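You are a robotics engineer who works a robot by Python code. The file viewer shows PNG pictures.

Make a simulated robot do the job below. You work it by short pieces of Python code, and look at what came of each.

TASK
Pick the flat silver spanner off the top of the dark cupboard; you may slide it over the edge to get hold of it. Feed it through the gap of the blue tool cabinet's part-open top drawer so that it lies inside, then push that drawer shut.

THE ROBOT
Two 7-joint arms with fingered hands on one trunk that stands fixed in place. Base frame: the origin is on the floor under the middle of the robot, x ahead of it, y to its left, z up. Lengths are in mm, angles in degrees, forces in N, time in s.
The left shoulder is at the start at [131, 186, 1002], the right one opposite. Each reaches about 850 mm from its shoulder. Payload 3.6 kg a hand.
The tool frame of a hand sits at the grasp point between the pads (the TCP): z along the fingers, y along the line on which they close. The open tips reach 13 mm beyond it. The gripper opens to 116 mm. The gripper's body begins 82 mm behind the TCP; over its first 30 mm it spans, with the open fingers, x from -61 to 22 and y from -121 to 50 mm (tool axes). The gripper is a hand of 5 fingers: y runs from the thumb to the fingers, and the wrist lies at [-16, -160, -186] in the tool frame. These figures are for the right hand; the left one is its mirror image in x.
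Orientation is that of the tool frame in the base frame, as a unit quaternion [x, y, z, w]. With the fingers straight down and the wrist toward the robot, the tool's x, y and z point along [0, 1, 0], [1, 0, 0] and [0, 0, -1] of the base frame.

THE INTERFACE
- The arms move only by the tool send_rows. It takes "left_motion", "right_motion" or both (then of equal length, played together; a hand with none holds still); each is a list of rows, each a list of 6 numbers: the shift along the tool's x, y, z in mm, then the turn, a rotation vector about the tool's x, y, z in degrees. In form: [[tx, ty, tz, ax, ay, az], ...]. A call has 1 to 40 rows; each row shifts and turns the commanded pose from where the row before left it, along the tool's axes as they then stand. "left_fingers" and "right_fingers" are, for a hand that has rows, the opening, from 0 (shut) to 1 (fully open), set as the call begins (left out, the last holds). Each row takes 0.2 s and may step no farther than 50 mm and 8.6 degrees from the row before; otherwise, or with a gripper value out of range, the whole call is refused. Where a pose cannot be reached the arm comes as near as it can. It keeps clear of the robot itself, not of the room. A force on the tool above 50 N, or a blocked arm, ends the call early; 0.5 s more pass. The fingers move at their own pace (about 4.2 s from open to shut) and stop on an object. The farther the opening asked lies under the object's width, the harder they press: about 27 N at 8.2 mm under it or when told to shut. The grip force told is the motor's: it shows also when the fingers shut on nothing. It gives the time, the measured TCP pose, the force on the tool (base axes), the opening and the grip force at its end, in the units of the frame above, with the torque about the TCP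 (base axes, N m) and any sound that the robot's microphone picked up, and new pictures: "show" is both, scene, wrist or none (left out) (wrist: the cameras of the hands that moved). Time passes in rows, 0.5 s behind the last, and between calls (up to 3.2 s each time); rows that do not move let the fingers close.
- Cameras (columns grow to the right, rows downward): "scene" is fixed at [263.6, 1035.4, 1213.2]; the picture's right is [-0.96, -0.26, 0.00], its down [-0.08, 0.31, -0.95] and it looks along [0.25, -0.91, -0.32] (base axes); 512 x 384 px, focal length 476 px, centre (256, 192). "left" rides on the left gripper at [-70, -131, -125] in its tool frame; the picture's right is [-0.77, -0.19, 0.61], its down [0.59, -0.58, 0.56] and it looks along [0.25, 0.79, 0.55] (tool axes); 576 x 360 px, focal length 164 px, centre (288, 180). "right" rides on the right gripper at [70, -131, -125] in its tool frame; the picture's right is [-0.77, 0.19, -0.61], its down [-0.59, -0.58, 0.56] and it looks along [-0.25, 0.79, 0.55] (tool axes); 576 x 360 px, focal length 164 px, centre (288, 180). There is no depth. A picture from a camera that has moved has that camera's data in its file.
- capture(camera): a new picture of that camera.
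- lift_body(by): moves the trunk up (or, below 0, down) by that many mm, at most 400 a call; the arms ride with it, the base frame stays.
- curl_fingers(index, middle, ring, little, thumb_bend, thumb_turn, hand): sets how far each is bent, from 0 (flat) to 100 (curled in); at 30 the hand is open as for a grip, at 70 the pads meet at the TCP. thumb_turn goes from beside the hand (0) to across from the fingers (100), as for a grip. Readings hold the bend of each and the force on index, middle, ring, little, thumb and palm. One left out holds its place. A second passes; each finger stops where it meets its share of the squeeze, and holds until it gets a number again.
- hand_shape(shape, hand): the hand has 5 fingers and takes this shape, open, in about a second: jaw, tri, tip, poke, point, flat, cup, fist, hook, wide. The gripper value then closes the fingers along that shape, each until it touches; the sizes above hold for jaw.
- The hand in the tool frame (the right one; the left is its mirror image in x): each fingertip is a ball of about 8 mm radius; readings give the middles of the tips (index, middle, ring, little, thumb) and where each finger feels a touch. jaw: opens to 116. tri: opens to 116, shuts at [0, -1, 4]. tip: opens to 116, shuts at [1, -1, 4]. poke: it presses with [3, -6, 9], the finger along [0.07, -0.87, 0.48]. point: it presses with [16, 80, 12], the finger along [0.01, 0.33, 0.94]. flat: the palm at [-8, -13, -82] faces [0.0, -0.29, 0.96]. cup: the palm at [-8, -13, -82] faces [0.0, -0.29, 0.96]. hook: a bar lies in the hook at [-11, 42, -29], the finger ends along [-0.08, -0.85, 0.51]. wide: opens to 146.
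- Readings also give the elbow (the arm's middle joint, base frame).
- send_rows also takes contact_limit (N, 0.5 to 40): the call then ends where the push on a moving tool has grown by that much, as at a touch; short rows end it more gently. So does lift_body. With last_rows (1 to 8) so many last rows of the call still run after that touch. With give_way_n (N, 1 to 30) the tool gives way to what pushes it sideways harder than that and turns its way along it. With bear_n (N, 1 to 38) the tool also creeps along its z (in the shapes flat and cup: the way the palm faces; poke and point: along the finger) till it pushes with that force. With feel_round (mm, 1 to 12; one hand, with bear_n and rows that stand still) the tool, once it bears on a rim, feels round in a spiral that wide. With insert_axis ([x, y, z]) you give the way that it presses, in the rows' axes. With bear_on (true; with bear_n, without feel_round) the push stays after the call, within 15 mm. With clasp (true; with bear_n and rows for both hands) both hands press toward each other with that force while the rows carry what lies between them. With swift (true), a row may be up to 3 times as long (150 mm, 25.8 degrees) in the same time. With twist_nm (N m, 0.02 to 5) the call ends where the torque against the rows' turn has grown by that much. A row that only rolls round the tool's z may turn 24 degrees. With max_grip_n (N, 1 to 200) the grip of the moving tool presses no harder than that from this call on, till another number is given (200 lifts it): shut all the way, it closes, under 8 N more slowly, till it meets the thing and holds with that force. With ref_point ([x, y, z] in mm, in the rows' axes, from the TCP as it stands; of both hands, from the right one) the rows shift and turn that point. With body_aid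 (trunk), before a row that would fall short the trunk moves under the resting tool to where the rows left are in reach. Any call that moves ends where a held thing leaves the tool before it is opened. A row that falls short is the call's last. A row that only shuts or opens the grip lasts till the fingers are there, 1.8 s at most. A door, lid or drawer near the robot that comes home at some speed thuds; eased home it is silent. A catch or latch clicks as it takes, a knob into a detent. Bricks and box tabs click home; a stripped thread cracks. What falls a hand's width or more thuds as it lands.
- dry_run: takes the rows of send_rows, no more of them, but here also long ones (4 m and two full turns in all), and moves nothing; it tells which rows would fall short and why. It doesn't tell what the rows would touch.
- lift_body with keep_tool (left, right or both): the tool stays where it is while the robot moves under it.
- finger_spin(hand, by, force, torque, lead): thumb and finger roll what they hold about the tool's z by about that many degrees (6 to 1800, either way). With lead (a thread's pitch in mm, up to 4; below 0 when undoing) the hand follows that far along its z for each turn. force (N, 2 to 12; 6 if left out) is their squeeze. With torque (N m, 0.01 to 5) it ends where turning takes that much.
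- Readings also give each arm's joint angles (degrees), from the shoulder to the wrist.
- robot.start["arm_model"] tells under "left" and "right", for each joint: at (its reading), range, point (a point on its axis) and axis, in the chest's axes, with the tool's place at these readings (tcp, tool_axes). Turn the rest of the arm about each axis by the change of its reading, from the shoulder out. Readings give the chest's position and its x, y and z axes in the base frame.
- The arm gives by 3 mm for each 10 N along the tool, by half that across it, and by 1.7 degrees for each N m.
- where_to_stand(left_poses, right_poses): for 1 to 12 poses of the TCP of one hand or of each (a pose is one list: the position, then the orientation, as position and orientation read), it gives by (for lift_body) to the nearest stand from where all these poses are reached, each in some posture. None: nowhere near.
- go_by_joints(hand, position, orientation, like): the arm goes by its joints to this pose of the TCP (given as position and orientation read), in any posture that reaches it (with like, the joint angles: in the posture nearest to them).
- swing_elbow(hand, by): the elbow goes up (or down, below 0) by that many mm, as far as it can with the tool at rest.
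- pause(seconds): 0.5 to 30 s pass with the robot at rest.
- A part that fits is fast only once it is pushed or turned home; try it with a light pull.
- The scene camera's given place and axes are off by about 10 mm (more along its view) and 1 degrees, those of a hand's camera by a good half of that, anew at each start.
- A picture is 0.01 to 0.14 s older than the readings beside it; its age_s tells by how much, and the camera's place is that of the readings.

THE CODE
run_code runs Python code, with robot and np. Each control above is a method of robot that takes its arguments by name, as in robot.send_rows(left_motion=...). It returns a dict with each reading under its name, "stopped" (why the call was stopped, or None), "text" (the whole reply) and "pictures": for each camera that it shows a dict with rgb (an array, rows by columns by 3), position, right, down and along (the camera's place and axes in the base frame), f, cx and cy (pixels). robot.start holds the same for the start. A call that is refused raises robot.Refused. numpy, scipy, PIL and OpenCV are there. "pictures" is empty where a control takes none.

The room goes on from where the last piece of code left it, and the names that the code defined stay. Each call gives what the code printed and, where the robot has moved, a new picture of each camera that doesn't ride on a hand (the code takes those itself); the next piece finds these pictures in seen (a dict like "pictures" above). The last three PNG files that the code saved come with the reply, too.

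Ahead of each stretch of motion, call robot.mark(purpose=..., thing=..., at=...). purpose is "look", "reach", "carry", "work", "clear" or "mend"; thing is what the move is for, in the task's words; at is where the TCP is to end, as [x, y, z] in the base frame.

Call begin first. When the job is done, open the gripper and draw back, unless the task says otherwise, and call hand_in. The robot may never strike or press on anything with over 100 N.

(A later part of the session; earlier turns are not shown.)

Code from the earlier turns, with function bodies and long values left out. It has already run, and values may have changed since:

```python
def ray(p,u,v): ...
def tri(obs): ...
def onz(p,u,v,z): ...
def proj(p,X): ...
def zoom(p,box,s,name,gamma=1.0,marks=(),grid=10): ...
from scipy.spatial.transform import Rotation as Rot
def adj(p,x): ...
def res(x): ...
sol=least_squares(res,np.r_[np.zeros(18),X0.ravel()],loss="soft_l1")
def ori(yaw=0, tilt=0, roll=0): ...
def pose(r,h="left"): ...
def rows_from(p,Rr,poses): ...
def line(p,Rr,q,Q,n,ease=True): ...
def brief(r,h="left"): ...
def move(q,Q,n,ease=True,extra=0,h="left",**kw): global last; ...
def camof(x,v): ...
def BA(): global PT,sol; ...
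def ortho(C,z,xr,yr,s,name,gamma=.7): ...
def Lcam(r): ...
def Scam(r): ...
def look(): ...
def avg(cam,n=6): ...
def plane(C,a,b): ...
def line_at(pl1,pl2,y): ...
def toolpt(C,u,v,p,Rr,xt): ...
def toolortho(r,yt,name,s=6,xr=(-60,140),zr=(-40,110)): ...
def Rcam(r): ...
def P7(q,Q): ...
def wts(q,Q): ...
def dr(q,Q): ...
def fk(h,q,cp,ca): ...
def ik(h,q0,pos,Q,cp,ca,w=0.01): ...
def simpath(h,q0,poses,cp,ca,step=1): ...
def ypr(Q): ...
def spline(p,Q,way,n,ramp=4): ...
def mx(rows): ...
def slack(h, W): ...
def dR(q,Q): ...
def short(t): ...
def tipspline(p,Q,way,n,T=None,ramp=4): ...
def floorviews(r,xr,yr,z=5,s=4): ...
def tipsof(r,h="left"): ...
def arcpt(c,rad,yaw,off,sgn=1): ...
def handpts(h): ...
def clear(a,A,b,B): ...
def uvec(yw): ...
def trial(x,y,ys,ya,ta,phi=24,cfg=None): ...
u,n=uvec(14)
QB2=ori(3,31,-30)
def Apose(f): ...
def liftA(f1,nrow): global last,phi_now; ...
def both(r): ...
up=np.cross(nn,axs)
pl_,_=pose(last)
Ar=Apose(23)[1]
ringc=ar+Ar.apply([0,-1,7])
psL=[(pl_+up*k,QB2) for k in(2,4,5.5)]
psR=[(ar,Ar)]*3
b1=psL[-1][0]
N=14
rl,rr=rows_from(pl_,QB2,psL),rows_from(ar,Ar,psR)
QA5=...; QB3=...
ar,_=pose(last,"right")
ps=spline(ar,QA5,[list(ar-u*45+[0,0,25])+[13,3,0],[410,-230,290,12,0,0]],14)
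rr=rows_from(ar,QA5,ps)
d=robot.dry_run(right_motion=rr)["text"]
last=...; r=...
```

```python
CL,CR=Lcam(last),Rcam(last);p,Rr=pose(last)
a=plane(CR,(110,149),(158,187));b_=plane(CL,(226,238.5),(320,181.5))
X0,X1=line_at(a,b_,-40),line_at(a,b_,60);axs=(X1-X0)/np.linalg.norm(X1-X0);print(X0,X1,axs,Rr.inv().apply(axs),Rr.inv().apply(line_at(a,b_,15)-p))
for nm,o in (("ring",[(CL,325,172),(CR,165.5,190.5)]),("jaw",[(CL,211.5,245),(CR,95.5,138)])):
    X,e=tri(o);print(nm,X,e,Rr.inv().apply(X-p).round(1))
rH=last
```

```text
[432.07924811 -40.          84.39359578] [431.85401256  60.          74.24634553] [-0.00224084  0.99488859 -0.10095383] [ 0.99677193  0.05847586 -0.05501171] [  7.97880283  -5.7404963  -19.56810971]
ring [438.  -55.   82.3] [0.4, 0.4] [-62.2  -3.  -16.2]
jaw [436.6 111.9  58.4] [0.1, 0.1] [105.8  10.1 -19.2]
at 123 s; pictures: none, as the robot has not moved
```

```python
p,_=pose(last);QC=ori(0,30,1)
ps=spline(p,QB3,[[428,12,95,2,32,1],[440,60,300,0,30,1]],20,ramp=6)
rl=rows_from(p,QB3,ps);d=robot.dry_run(left_motion=rl)["text"];print(d[:200],mx(rl))
if d.startswith("every"):
    robot.mark(purpose="carry",thing="flat silver spanner",at=[640,0,825])
    last=r=robot.send_rows(left_motion=rl,show="wrist");brief(r)
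    zoom(Lcam(r),(180,80,460,320),4,"b.png",0.6,grid=20)
```

```text
every row is in reach
left fingertips at the last pose, as now bent (base frame): [[436.0, 54.0, 310.0], [436.0, 71.0, 310.0], [438.0, 88.0, 313.0], [462.0, 110.0, 341.0], [416.0, 60.0, 309.0]] (np.float64(19.1), np.float64(2.4))
stopped: None t 127.9
  left_position [440.0, 60.6, 299.2]
  left_orientation [0.68, 0.687, -0.176, -0.187]
  left_force [0.1, -0.4, -1.6]
  left_torque [-0.04, 0.02, 0.02]
  left_gripper_width 5.8
  left_grasp_force 0.0
  left_shape fingers
  left_bend [77.0, 77.0, 76.0, 78.0, 59.0, 100.0]
  left_finger forces [0.2, 0.0, 0.4, 0.0, 0.1, 0.0]
  left_fingertips [[-5.4, -8.5, -6.6], [11.1, -7.7, -7.3], [28.1, -6.4, -10.2], [50.2, -0.3, -46.6], [0.0, -24.0, 4.0]]
  left_touch [None, None, [26.4, 6.4, -15.1], None, None]
  left_joint angles [58.5, 47.1, -69.6, 123.1, 17.9, -87.2, 87.2]
  left_elbow [357.1, 355.7, 576.6]
at 128 s; pictures: scene, b.png
```

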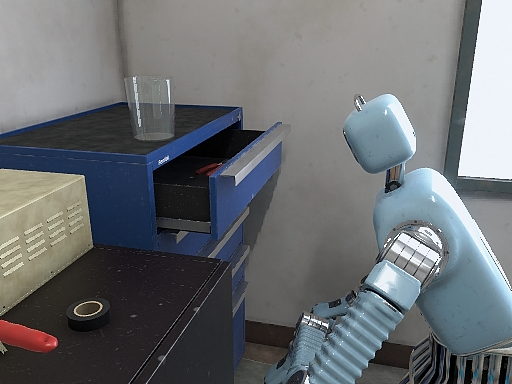

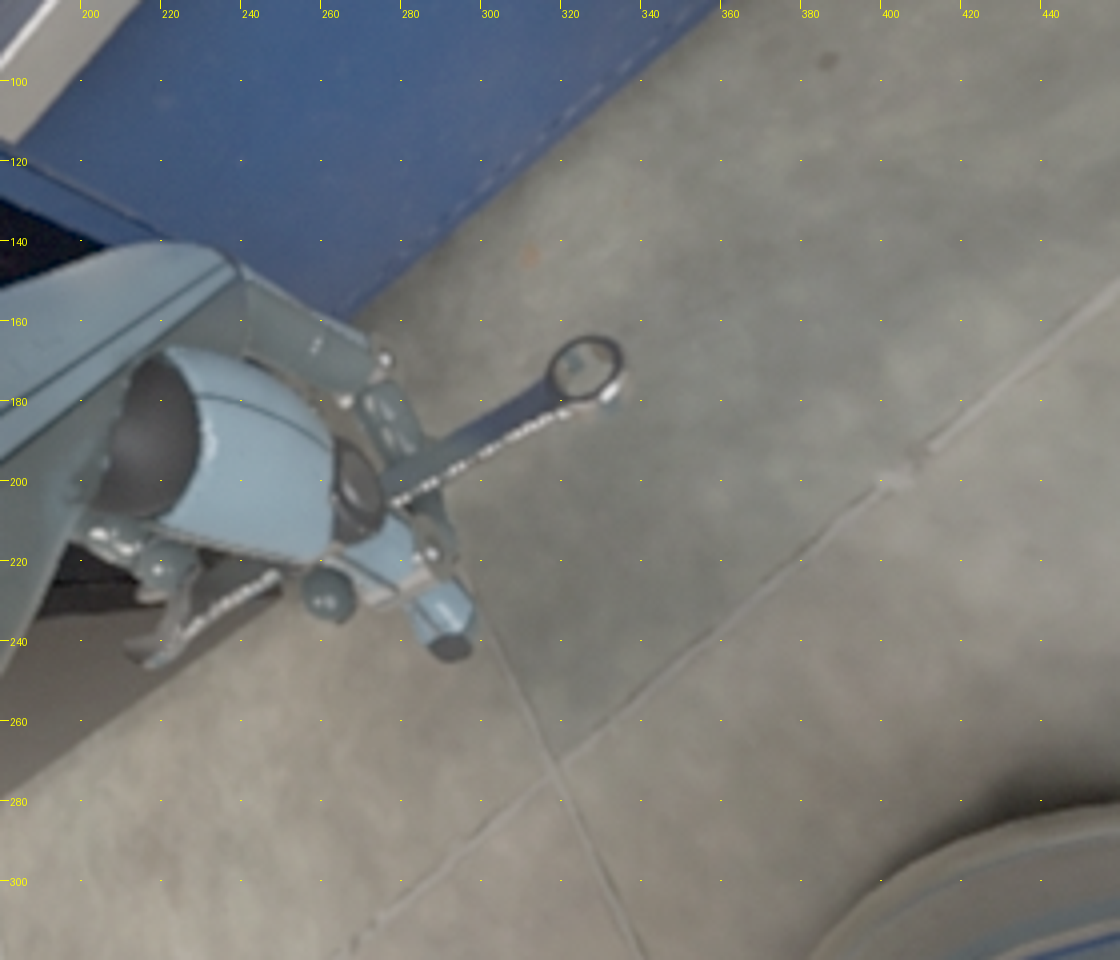

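```python
last=r=robot.lift_body(by=350);print(r["text"])
c=look();r["pictures"]=c["pictures"]
zoom(Lcam(r),(180,80,460,320),4,"b.png",0.6,grid=20)
cp,ca=np.array(last["chest position"]),last["chest axes"]
p,Rr=pose(last);print(ypr(Rr))
wayC=[[455,30,850,0,27,1],[475,15,965,0,25,1],[550,5,995,0,26,1],[620,0,990,0,28,1],[637,0,960,0,28,1]]
ps=spline(p,Rr,wayC,36,ramp=6);ps2=line(*ps[-1],[642,0,815],ori(0,28,1),6)
simpath("left",last["left_joint angles"],ps+ps2,cp,ca,3)
print(robot.dry_run(left_motion=rows_from(p,Rr,ps+ps2[2::3]))["text"],mx(rows_from(p,Rr,ps)))
```

```text
clock: 133.4
left_position: [439.2, 60.7, 648.9]
left_orientation: [0.681, 0.685, -0.176, -0.189]
left_force: [-0.3, 0.3, 0.4]
left_torque: [-0.02, -0.01, -0.01]
left_gripper_width: 5.6
left_grasp_force: 0.4
left_shape: fingers
left_bend: [77.0, 77.0, 76.0, 78.0, 59.0, 100.0]
left_finger forces: [0.2, 0.0, 0.3, 0.0, 0.0, 0.0]
left_fingertips: [[-5.4, -7.4, -5.7], [11.1, -7.7, -7.3], [28.0, -8.2, -9.6], [50.2, -0.3, -46.6], [0.0, -24.0, 4.0]]
left_joint angles: [31.0, 27.1, -48.2, 97.5, 20.3, -82.8, 55.6]
left_elbow: [214.3, 298.1, 901.9]
right_position: [411.2, -230.3, 638.6]
right_orientation: [0.63, 0.777, 0.003, 0.002]
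right_force: [-0.2, -0.4, -0.2]
right_torque: [0.0, 0.04, 0.01]
right_gripper_width: 45.8
right_grasp_force: 0.1
right_shape: tri
right_bend: [54.0, 54.0, 95.0, 96.0, 54.0, 100.0]
right_finger forces: [0.0, 0.1, 0.0, 0.1, 0.1, 0.0]
right_fingertips: [[9.7, 29.6, 4.3], [-10.0, 30.7, 3.9], [-25.3, -26.6, -51.9], [-36.4, -28.5, -60.8], [-0.3, -32.2, 4.8]]
right_joint angles: [21.3, 66.3, -71.3, 109.2, 152.7, 38.0, -80.5]
right_elbow: [135.5, -461.6, 1016.6]
trunk travel left (down, up): [-350.0, 412.0]
chest position: [34.7, -1.1, 1157.5]
chest axes: [[0.9933, 0.0, -0.1154], [0.0, 1.0, 0.0002], [0.1154, -0.0002, 0.9933]]
[ 0.04121635 29.91986444  1.10152731]
[440.  58. 665.] [ 32.  28. -48. 100.  21. -85.  56.] elb [217. 299. 906.] wr [393.  70. 907.] 0.0 0.0
[442.  51. 706.] [ 34.  28. -46. 106.  23. -92.  57.] elb [229. 299. 913.] wr [393.  63. 947.] 0.0 0.0
[445.  44. 754.] [  37.   28.  -43.  111.   26. -100.   58.] elb [247. 295. 924.] wr [393.  56. 995.] 0.0 0.0
[450.  37. 803.] [  42.   27.  -41.  114.   29. -107.   59.] elb [268. 286. 937.] wr [ 395.   49. 1042.] 0.0 0.0
[455.  30. 851.] [  47.   26.  -38.  116.   32. -114.   60.] elb [290. 274. 954.] wr [ 397.   42. 1090.] 0.0 0.0
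[461.  23. 905.] [  58.   30.  -40.  118.   43. -115.   69.] elb [ 328.  282. 1008.] wr [ 399.   35. 1142.] 0.0 0.0
[470.  17. 953.] [  67.   33.  -42.  116.   53. -115.   73.] elb [ 353.  282. 1058.] wr [ 404.   29. 1190.] 0.0 0.0
[496.  11. 981.] [  72.   33.  -41.  109.   55. -114.   70.] elb [ 365.  271. 1083.] wr [ 430.   23. 1218.] 0.0 0.0
[549.   5. 995.] [  78.   31.  -41.   95.   54. -109.   62.] elb [ 375.  253. 1106.] wr [ 486.   17. 1233.] 0.0 0.0
[601.   1. 993.] [  82.   27.  -43.   78.   54. -103.   53.] elb [ 383.  227. 1124.] wr [ 545.   13. 1232.] 0.0 0.0
[630.   0. 978.] [ 84.  25. -44.  67.  53. -98.  48.] elb [ 386.  210. 1128.] wr [ 576.   12. 1218.] 0.0 0.0
[637.   0. 960.] [ 83.  24. -45.  65.  52. -96.  47.] elb [ 385.  207. 1121.] wr [ 583.   12. 1200.] 0.0 0.0
[639.   0. 888.] [ 77.  22. -48.  64.  48. -88.  47.] elb [ 377.  207. 1084.] wr [ 586.   12. 1127.] 0.0 0.0
[642.   0. 815.] [ 72.  19. -50.  58.  45. -80.  46.] elb [ 367.  198. 1053.] wr [ 588.   12. 1055.] 0.0 0.0
every row is in reach
left fingertips at the last pose, as now bent (base frame): [[638.0, -6.0, 825.0], [639.0, 11.0, 826.0], [639.0, 28.0, 828.0], [664.0, 50.0, 858.0], [619.0, 0.0, 824.0]] (np.float64(19.2), np.float64(0.6))
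at 133 s; pictures: scene, b.png
```

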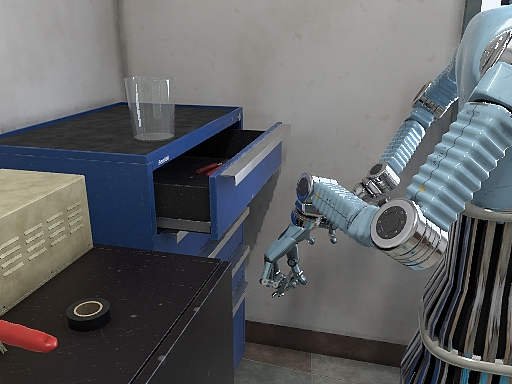

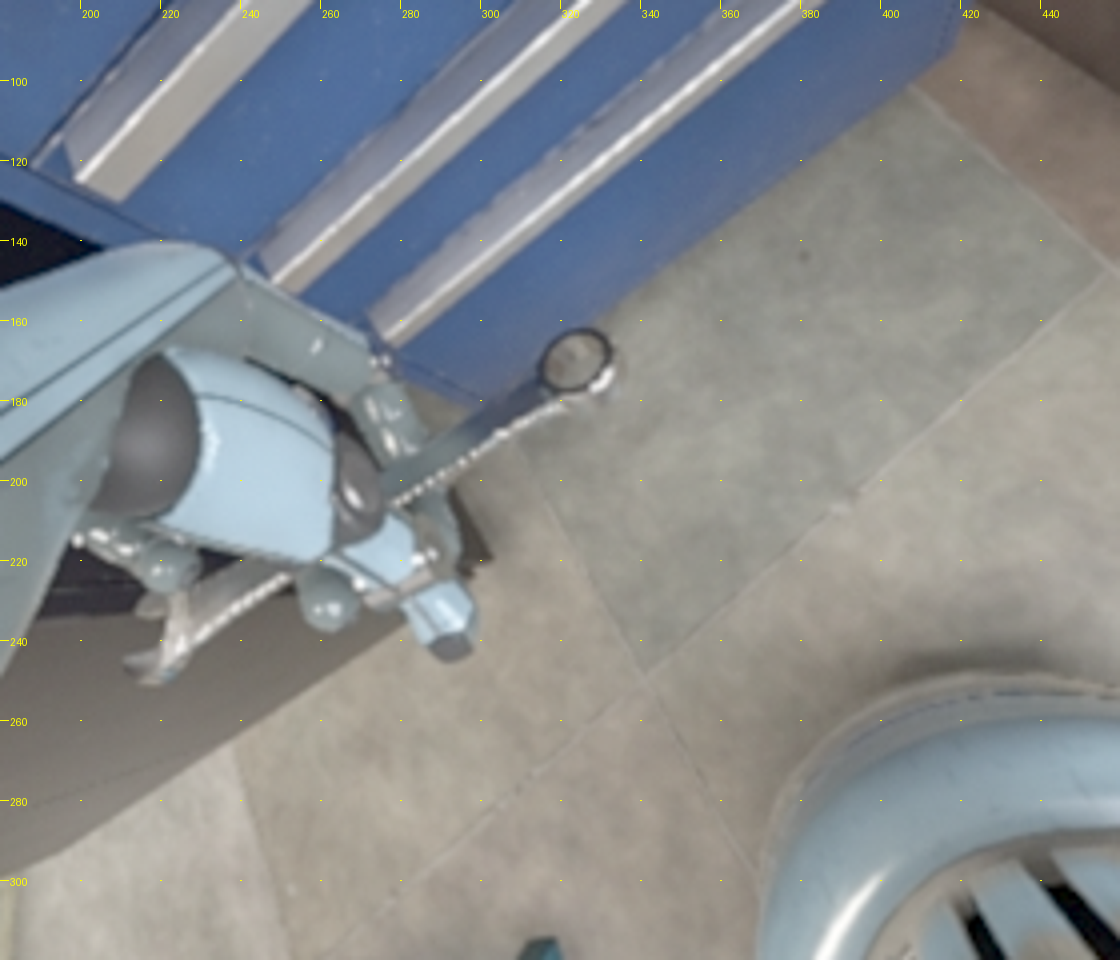

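```python
p,_=pose(last);QD=ori(0,27,1)
wayC=[[452,32,830,0,20,1],[475,15,955,0,15,1],[550,5,985,0,19,1],[615,0,985,0,25,1],[636,0,965,0,27,1]]
ps=spline(p,QC,wayC,36,ramp=6);rl=rows_from(p,QC,ps)
d=robot.dry_run(left_motion=rl)["text"];print(d[:100],mx(rl))
if d.startswith("every"):
    robot.mark(purpose="carry",thing="flat silver spanner",at=[640,0,820])
    last=r=robot.send_rows(left_motion=rl,show="both");brief(r)
    zoom(Lcam(r),(100,0,560,360),3,"b.png",0.6,grid=20)
    zoom(Scam(r),(130,20,310,220),6,"c.png",0.7,grid=20,marks=[[726,0,971],[726,0,929],[601,0,929],[601,0,797],[726,0,797]])
```

```text
every row is in reach
left fingertips at the last pose, as now bent (base frame): [[632.0, -6.0, 975 (np.float64(18.5), np.float64(1.5))
stopped: None t 141.7
  left_position [635.6, 0.3, 964.9]
  left_orientation [0.685, 0.69, -0.159, -0.171]
  left_force [0.7, 0.2, -1.2]
  left_torque [-0.02, 0.02, 0.03]
  left_gripper_width 5.5
  left_grasp_force 0.3
  left_shape fingers
  left_bend [77.0, 77.0, 76.0, 78.0, 59.0, 100.0]
  left_finger forces [0.3, 0.0, 0.5, 0.0, 0.1, 0.0]
  left_fingertips [[-6.2, -7.1, -6.0], [11.1, -7.7, -7.3], [28.0, -8.2, -9.6], [50.2, -0.3, -46.6], [0.0, -24.0, 4.0]]
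  left_joint angles [86.9, 28.2, -54.5, 67.3, 60.2, -90.8, 51.3]
  left_elbow [385.4, 220.2, 1148.1]
at 142 s; pictures: scene, b.png, c.png
```

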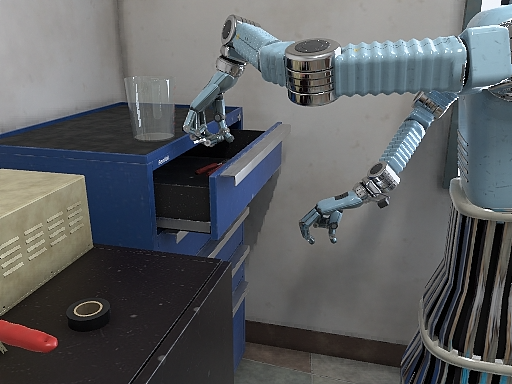

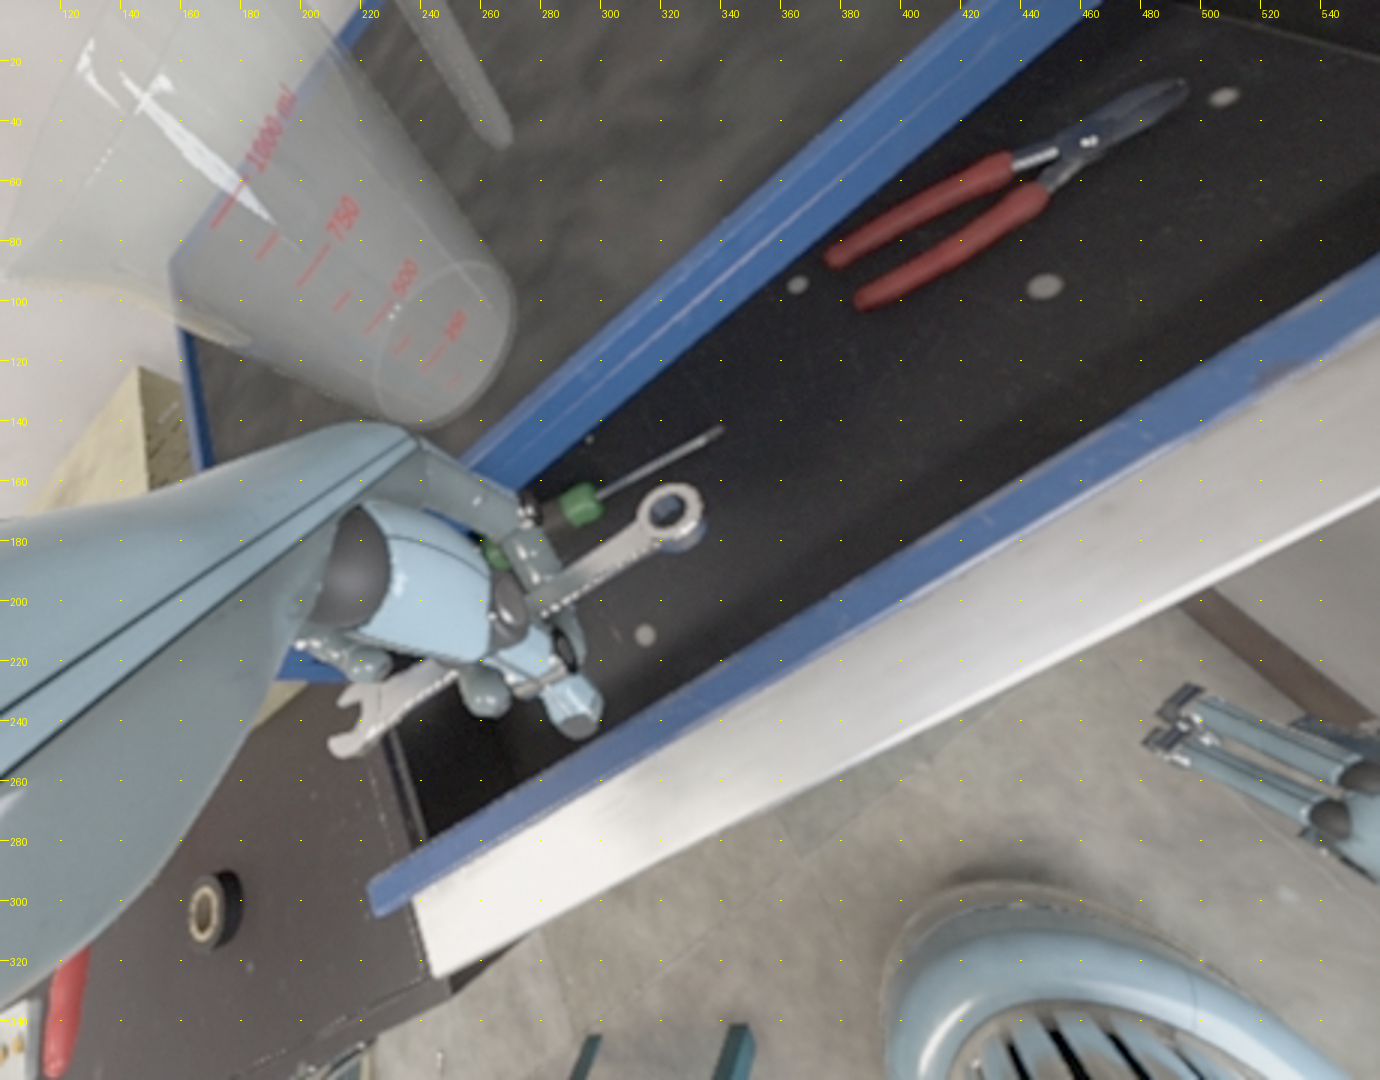

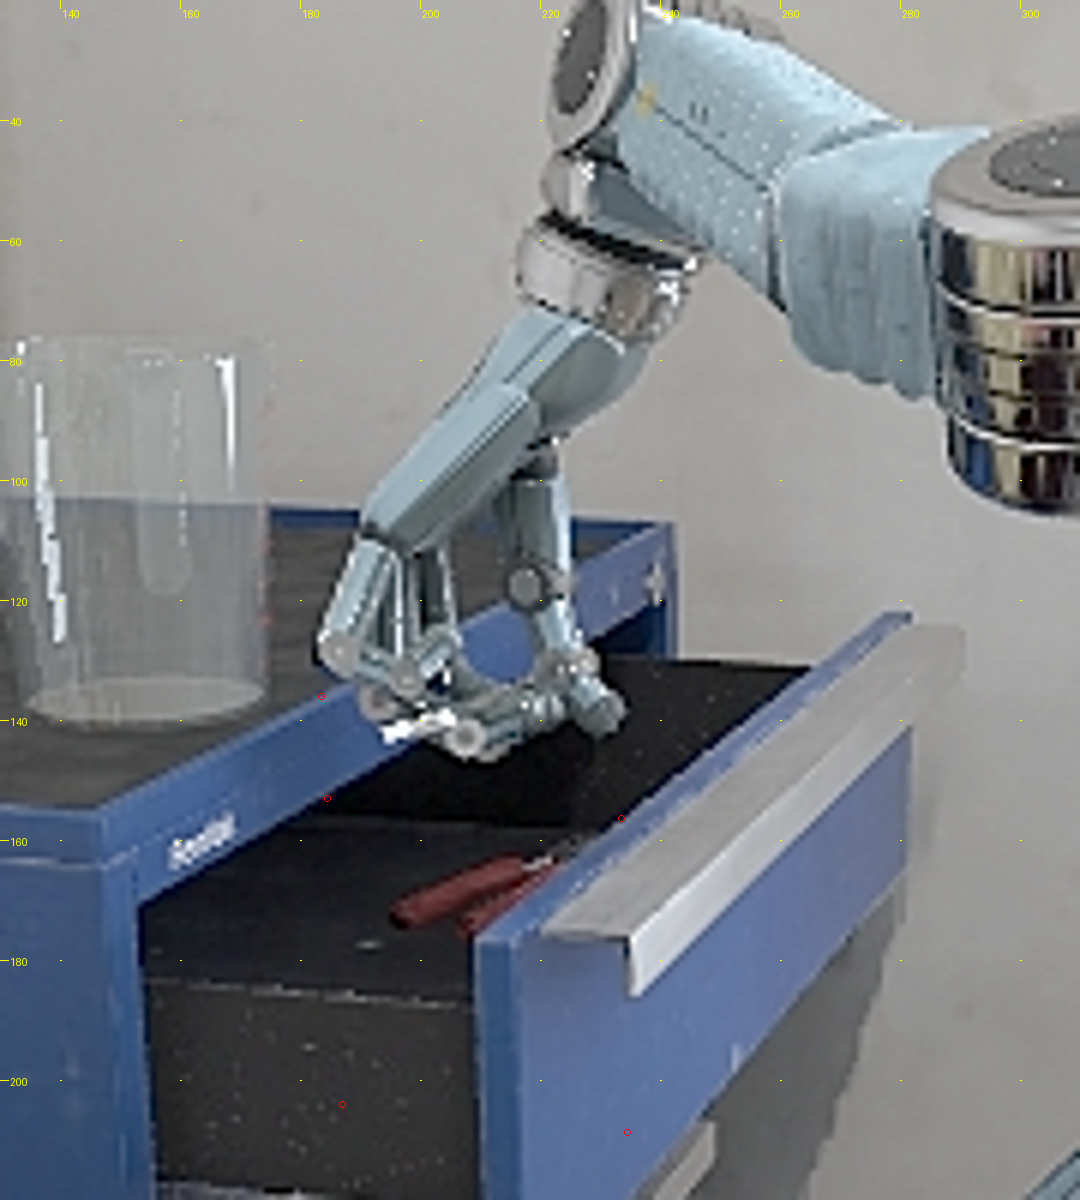

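```python
CL=Lcam(last);C0=camof(sol.x,"L");CR0=camof(sol.x,"R")
print("floor",tri([(CL,100+797/3,285/3),(C0,465.3,100.3),(CR0,724/3,548/3)]),tri([(CL,100+589/3,439/3),(C0,403.2,139.2),(CR0,196.7,149.2)]))
print("front inner",onz(CL,100+367/3,882/3,929.3),onz(CL,100+900/3,551/3,929.3),onz(CL,100+1370/3,259/3,929.3))
print("lintel low",onz(CL,100+520/3,488/3,929.3),onz(CL,100+1100/3,2/3,929.3))
print("side wall",onz(CL,100+395/3,730/3,910))
p,Rr=pose(last);CS=Scam(last)
for nm,(uu,vv,xt) in {"thumb tip":(130+627/6,20+712/6,0),"PIP mid":(130+356/6,20+700/6,9),"knuckle":(130+362/6,20+535/6,50),"little PIP":(130+316/6,20+650/6,60),"heel":(130+645/6,20+360/6,16)}.items():
    print(nm,(Rr.apply(toolpt(CS,uu,vv,p,Rr,xt))).round())
```

```text
floor (array([ 805.3, -217.4,  797.4]), [0.8, 0.9, 0.4]) (array([817.1, -33.8, 798.2]), [0.6, 0.2, 0.5])
front inner [603.  164.8 929.3] [ 602.7 -116.4  929.3] [ 602.5 -253.8  929.3]
lintel low [727.8  -5.6 929.3] [ 728.1 -295.7  929.3]
side wall [667.2 138.8 910. ]
thumb tip [-37.  -0.   7.]
PIP mid [72.  9.  8.]
knuckle [49. 49. 80.]
little PIP [65. 60. 38.]
heel [-51.  13. 142.]
at 142 s; pictures: none, as the robot has not moved
```

```python
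p,_=pose(last)
ps=spline(p,QD,[[647,-8,945,0,27,1],[649,-12,915,0,27,1],[649,-12,820,0,27,1]],18)
rl=rows_from(p,QD,ps);d=robot.dry_run(left_motion=rl)["text"];print(d[:100],mx(rl))
if d.startswith("every"):
    robot.mark(purpose="carry",thing="flat silver spanner",at=[649,-12,820])
    last=r=robot.send_rows(left_motion=rl,contact_limit=4,show="both");brief(r)
    zoom(Lcam(r),(100,0,560,360),3,"b.png",0.6,grid=20)
    zoom(Scam(r),(130,60,310,240),6,"c.png",0.7,grid=20)
```

```text
every row is in reach
left fingertips at the last pose, as now bent (base frame): [[646.0, -18.0, 82 (np.float64(10.2), np.float64(0.0))
stopped: None t 148.3
  left_position [648.8, -12.1, 821.8]
  left_orientation [0.686, 0.689, -0.159, -0.171]
  left_force [-0.7, 0.3, -0.7]
  left_torque [-0.03, 0.03, 0.0]
  left_gripper_width 5.6
  left_grasp_force 0.1
  left_shape fingers
  left_bend [77.0, 77.0, 76.0, 78.0, 59.0, 100.0]
  left_finger forces [0.0, 0.0, 0.2, 0.0, 0.1, 0.0]
  left_fingertips [[-6.2, -7.1, -6.0], [11.1, -7.7, -7.3], [28.0, -8.2, -9.6], [50.2, -0.3, -46.6], [0.0, -24.0, 4.0]]
  left_joint angles [77.6, 19.8, -60.7, 55.2, 53.2, -75.1, 49.8]
  left_elbow [374.2, 191.2, 1080.3]
at 148 s; pictures: scene, b.png, c.png
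```

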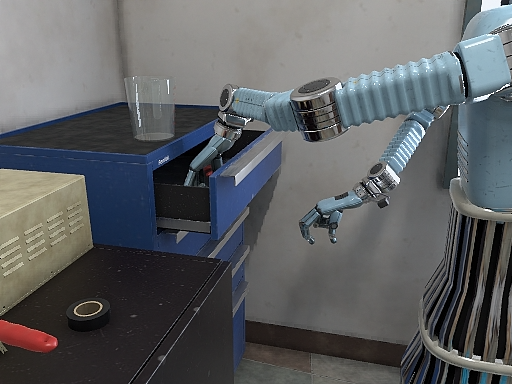

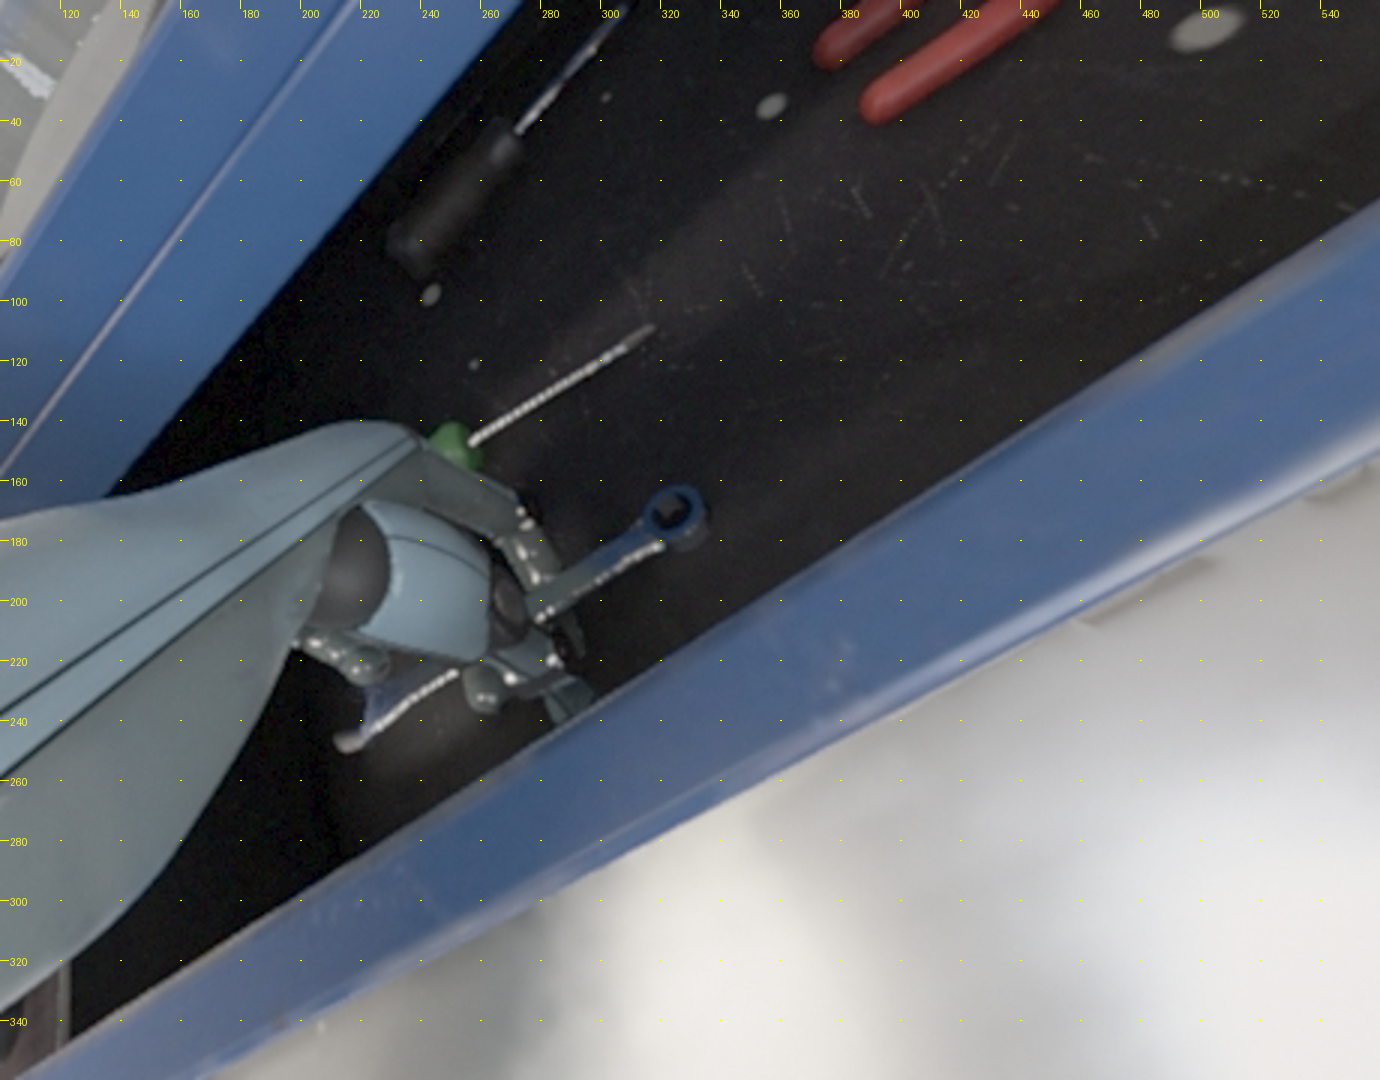

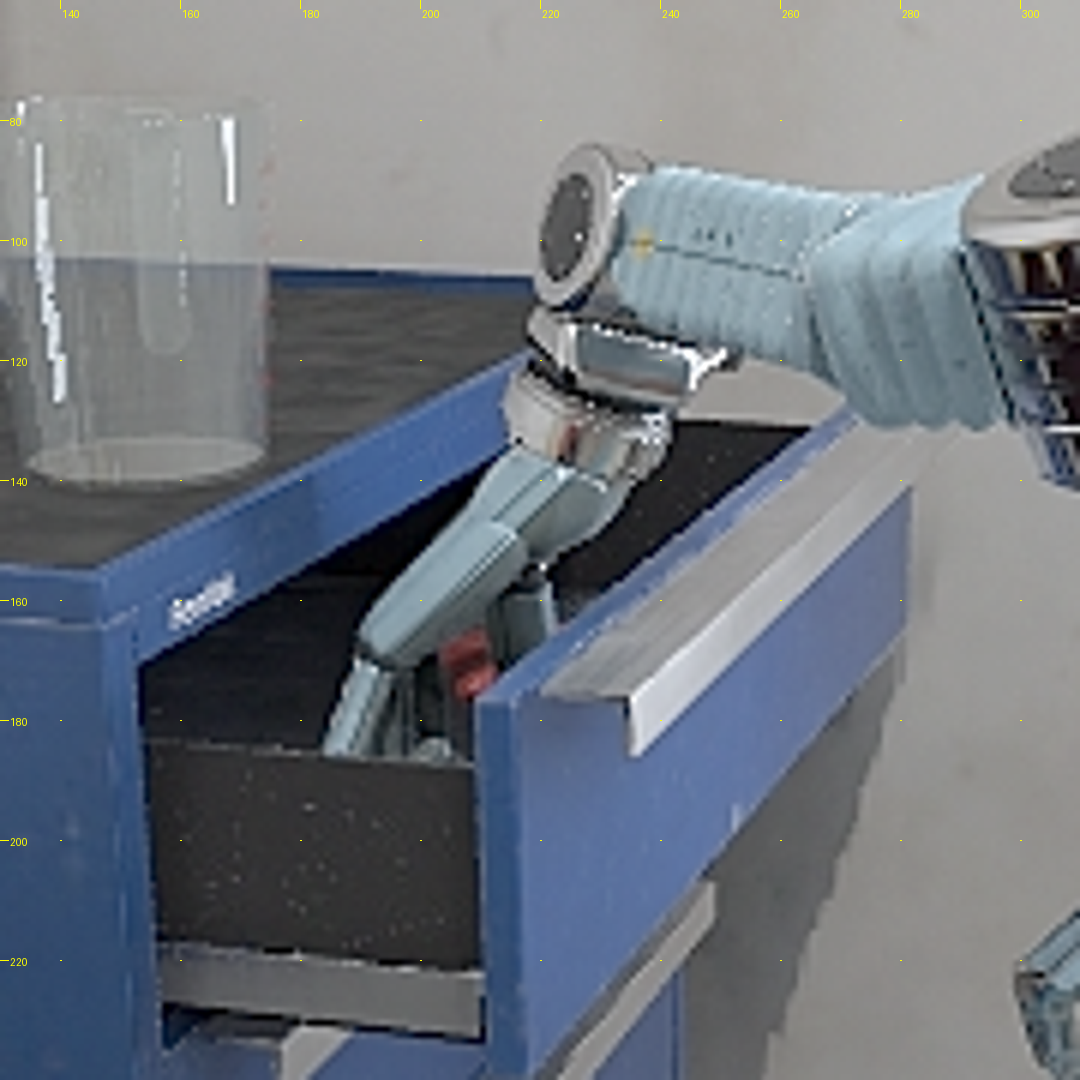

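```python
robot.mark(purpose="clear",thing="flat silver spanner",at=[648,-12,828])
last=r=robot.curl_fingers(index=55,middle=55,ring=55,hand="left");print(r["stopped"],r["left_bend"],r["left_force"],r["left_finger forces"],tipsof(r)[:3])
p,_=pose(last)
last=r=robot.send_rows(left_motion=rows_from(p,QD,[(p+[0,0,d],QD) for d in(2.5,4.5,6,6,6)]),show="both");brief(r);print(tipsof(r))
print([l for l in r["text"].split("\n") if "sound" in l or "heard" in l])
zoom(Lcam(r),(160,80,420,300),5,"b.png",0.5,grid=20)
```

```text
None [68.0, 68.0, 67.0, 78.0, 59.0, 100.0] [0.6, -0.5, -0.7] [0.3, 0.0, 0.2, 0.0, 0.0, 0.1] [[ 6.577e+02 -1.760e+01  8.140e+02]
 [ 6.573e+02 -5.000e-01  8.149e+02]
 [ 6.606e+02  1.500e+01  8.167e+02]]
stopped: None t 151.1
  left_position [649.0, -11.8, 826.3]
  left_orientation [0.685, 0.69, -0.159, -0.171]
  left_force [-0.5, 0.2, -0.6]
  left_mean force [0.0, 0.17, -0.64]
  left_torque [0.01, 0.04, 0.02]
  left_gripper_width 33.1
  left_grasp_force 0.1
  left_shape fingers
  left_bend [55.0, 55.0, 54.0, 78.0, 61.0, 100.0]
  left_finger forces [0.3, 0.0, 0.4, 0.0, 0.1, 0.0]
  left_fingertips [[-8.4, 28.4, 4.4], [10.1, 29.7, 4.0], [28.0, 32.2, 0.5], [50.2, -0.3, -46.6], [-1.0, -18.0, 2.8]]
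  left_touch [None, None, [28.8, 37.2, -11.8], None, None]
  left_joint angles [78.0, 20.1, -60.4, 55.7, 53.4, -75.8, 49.8]
  left_elbow [380.3, 195.0, 1081.2]
[[672.3 -19.8 809.3]
 [673.6  -1.3 809.4]
 [677.4  16.6 811.8]
 [669.7  37.7 868.9]
 [631.7 -13.  832. ]]
[]
at 151 s; pictures: scene, b.png
```

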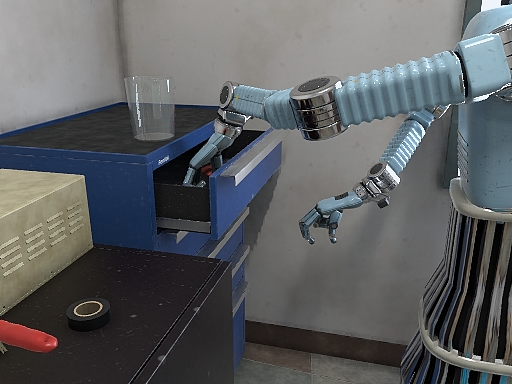

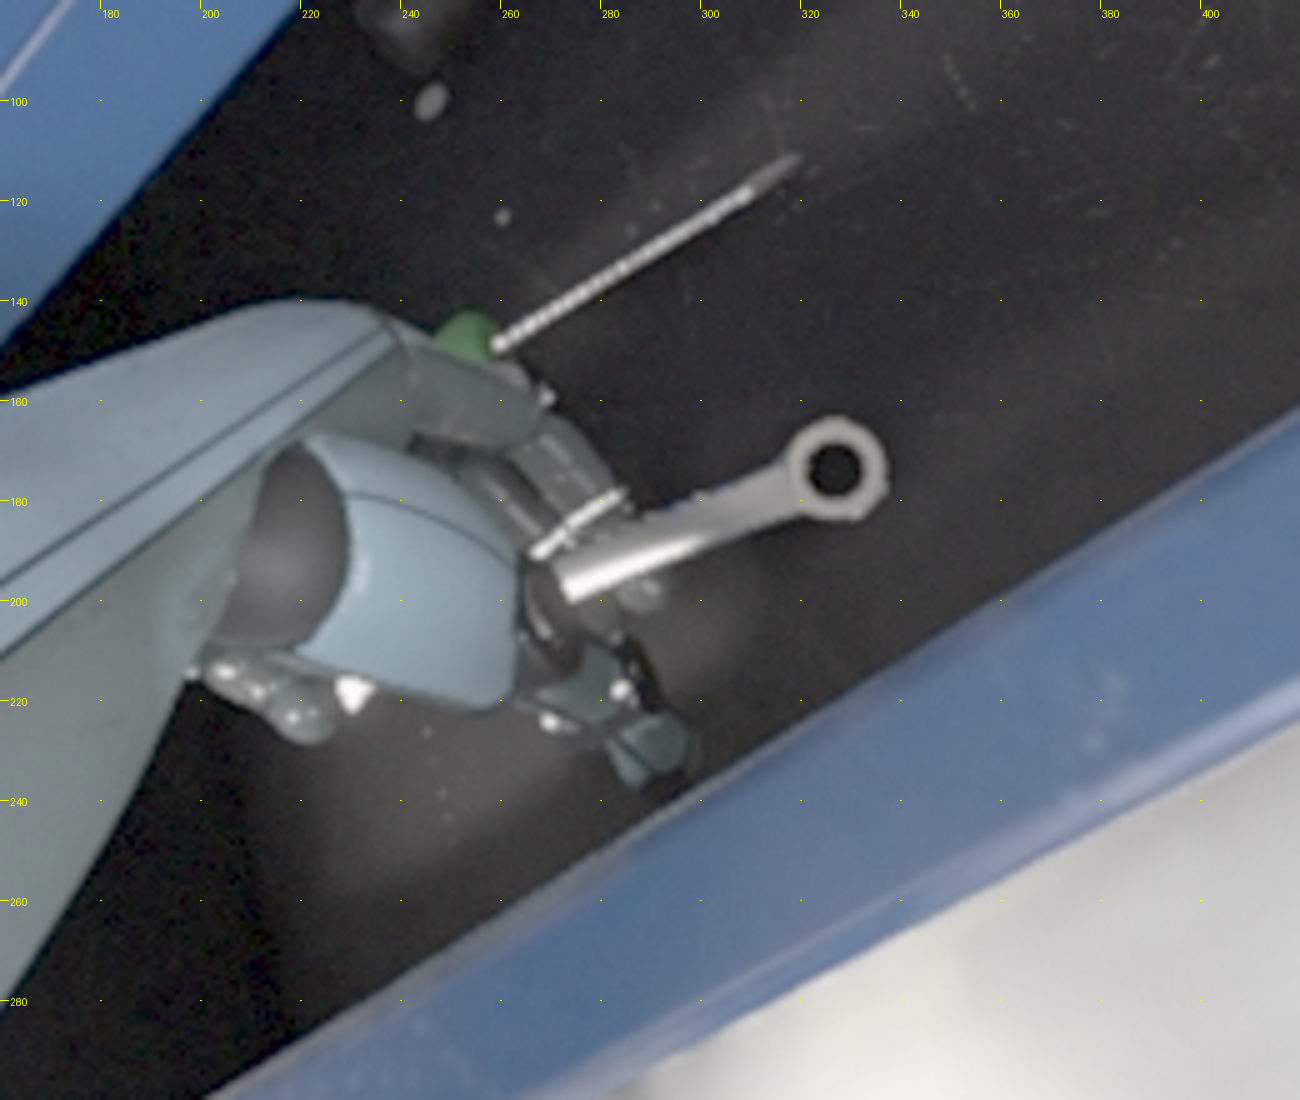

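```python
p,_=pose(last);QE=ori(0,17,1)
last=r=robot.send_rows(left_motion=rows_from(p,QD,line(p,QD,p+[0,0,-1],QE,5)),contact_limit=4);print(r["stopped"],r["left_finger forces"],tipsof(r)[:3])
if sum(r["left_finger forces"][:3])>0.25:
    last=r=robot.curl_fingers(index=46,middle=46,ring=46,hand="left")
brief(r);print([l for l in r["text"].split("\n") if not l.startswith(("left_","right_"))])
r["pictures"]=look()["pictures"]
zoom(Lcam(r),(160,80,420,300),5,"b.png",0.5,grid=20)
```

```text
None [0.0, 0.1, 0.0, 0.0, 0.0, 0.0] [[ 6.768e+02 -2.090e+01  8.121e+02]
 [ 6.762e+02 -6.000e-01  8.137e+02]
 [ 6.768e+02  1.590e+01  8.185e+02]]
stopped: None t 156.1
  left_position [649.3, -11.8, 826.1]
  left_orientation [0.696, 0.703, -0.099, -0.11]
  left_force [-0.7, 1.0, 0.2]
  left_torque [-0.01, -0.02, -0.01]
  left_gripper_width 38.3
  left_grasp_force 0.0
  left_shape fingers
  left_bend [55.0, 55.0, 56.0, 78.0, 59.0, 100.0]
  left_finger forces [0.0, 0.1, 0.0, 0.0, 0.0, 0.0]
  left_fingertips [[-9.5, 30.3, 5.2], [10.8, 29.5, 4.1], [27.4, 28.9, -0.4], [50.2, -0.3, -46.6], [0.2, -22.8, 4.2]]
  left_joint angles [74.1, 25.0, -62.9, 70.4, 42.6, -73.6, 61.2]
  left_elbow [369.9, 224.3, 1066.0]
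['clock: 156.1', "left joints allow a turn about the tool's z of: [60.0, -40.0]", 'trunk travel left (down, up): [-350.0, 412.0]', 'chest position: [34.7, -1.0, 1157.6]', 'chest axes: [[0.9933, 0.0, -0.1153], [0.0, 1.0, 0.0001], [0.1153, -0.0001, 0.9933]]']
at 156 s; pictures: scene, b.png
```

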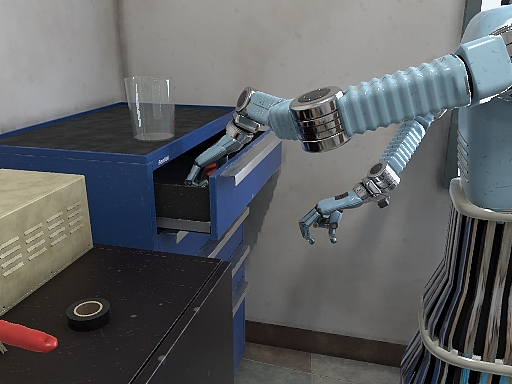

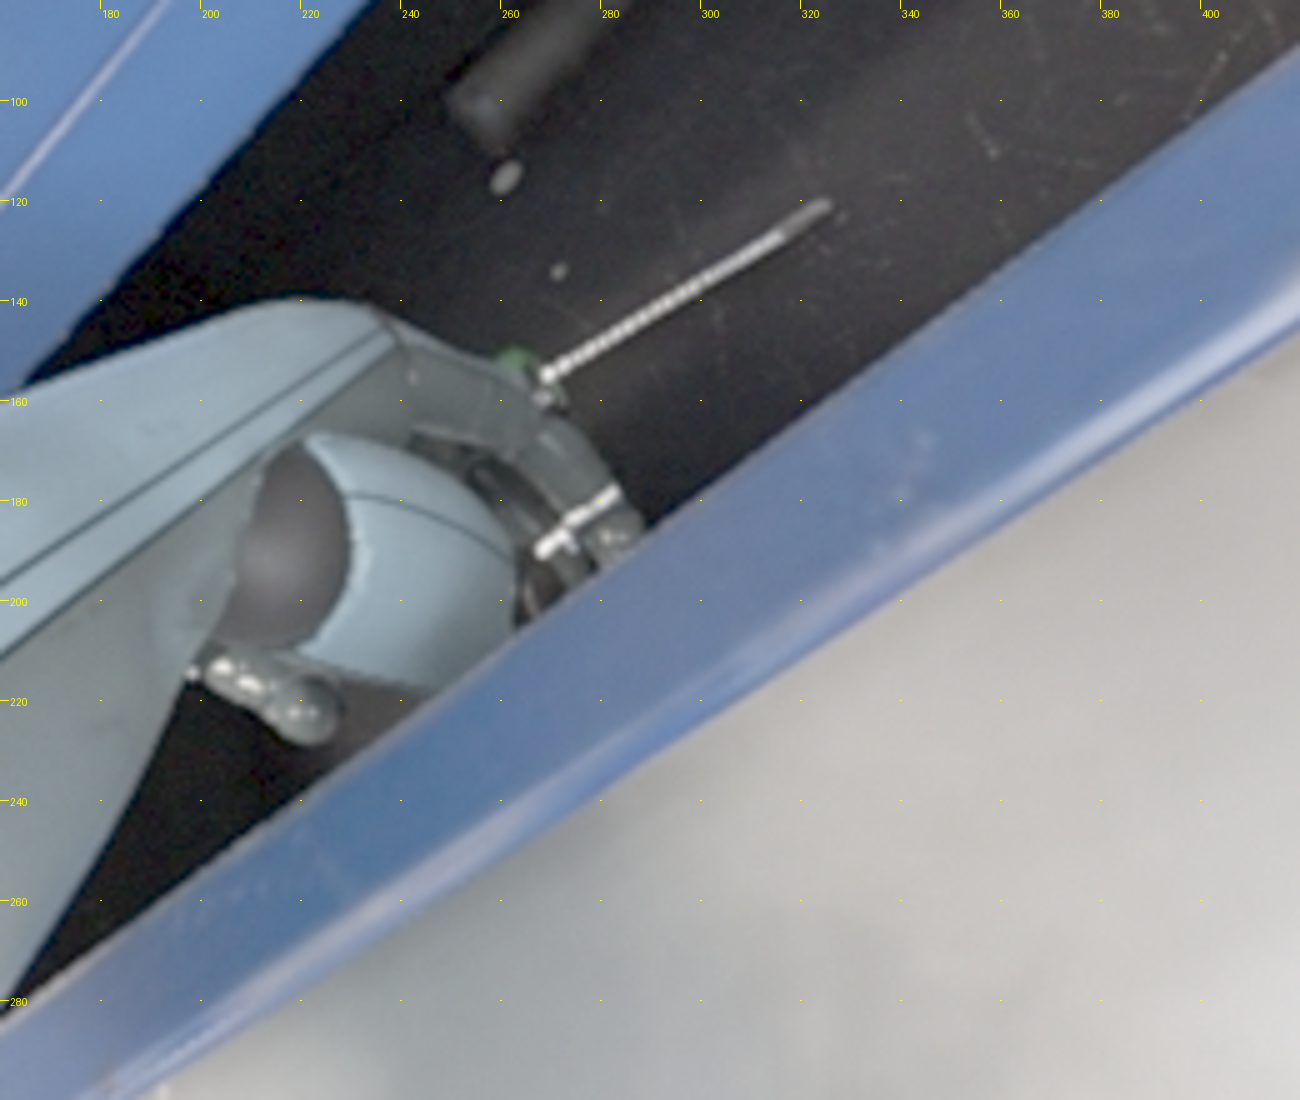

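```python
robot.mark(purpose="clear",thing="flat silver spanner",at=[640,-20,968])
last=r=robot.curl_fingers(index=70,middle=70,ring=69,hand="left");print(r["left_bend"],r["left_finger forces"])
p,_=pose(last);QF=ori(0,22,0)
ps=spline(p,QE,[[648,-12,850,0,23,1],[647,-12,935,0,23,0],[640,-20,968,0,22,0]],13)
last=r=robot.send_rows(left_motion=rows_from(p,QE,ps),show="both");brief(r)
zoom(Lcam(r),(160,80,460,320),4,"b.png",0.5,grid=20)
ortho(Lcam(r),803,(580,860),(-300,160),3,"c.png",.5)
```

```text
[67.0, 67.0, 67.0, 78.0, 66.0, 100.0] [0.0, 0.1, 0.0, 0.0, 0.0, 0.0]
stopped: None t 160.5
  left_position [640.9, -20.1, 967.7]
  left_orientation [0.692, 0.697, -0.134, -0.134]
  left_force [0.4, 0.5, 0.8]
  left_torque [0.05, -0.01, 0.03]
  left_gripper_width 17.5
  left_grasp_force 0.0
  left_shape fingers
  left_bend [70.0, 70.0, 69.0, 78.0, 60.0, 100.0]
  left_finger forces [0.1, 0.0, 0.0, 0.1, 0.1, 0.1]
  left_fingertips [[-10.2, 7.3, 4.3], [10.2, 9.0, 4.0], [28.3, 10.1, -0.8], [50.2, -0.3, -46.6], [-0.2, -22.5, 3.7]]
  left_joint angles [86.6, 27.6, -55.2, 71.2, 56.2, -88.6, 56.0]
  left_elbow [385.6, 216.8, 1143.2]
at 160 s; pictures: scene, b.png, c.png
```

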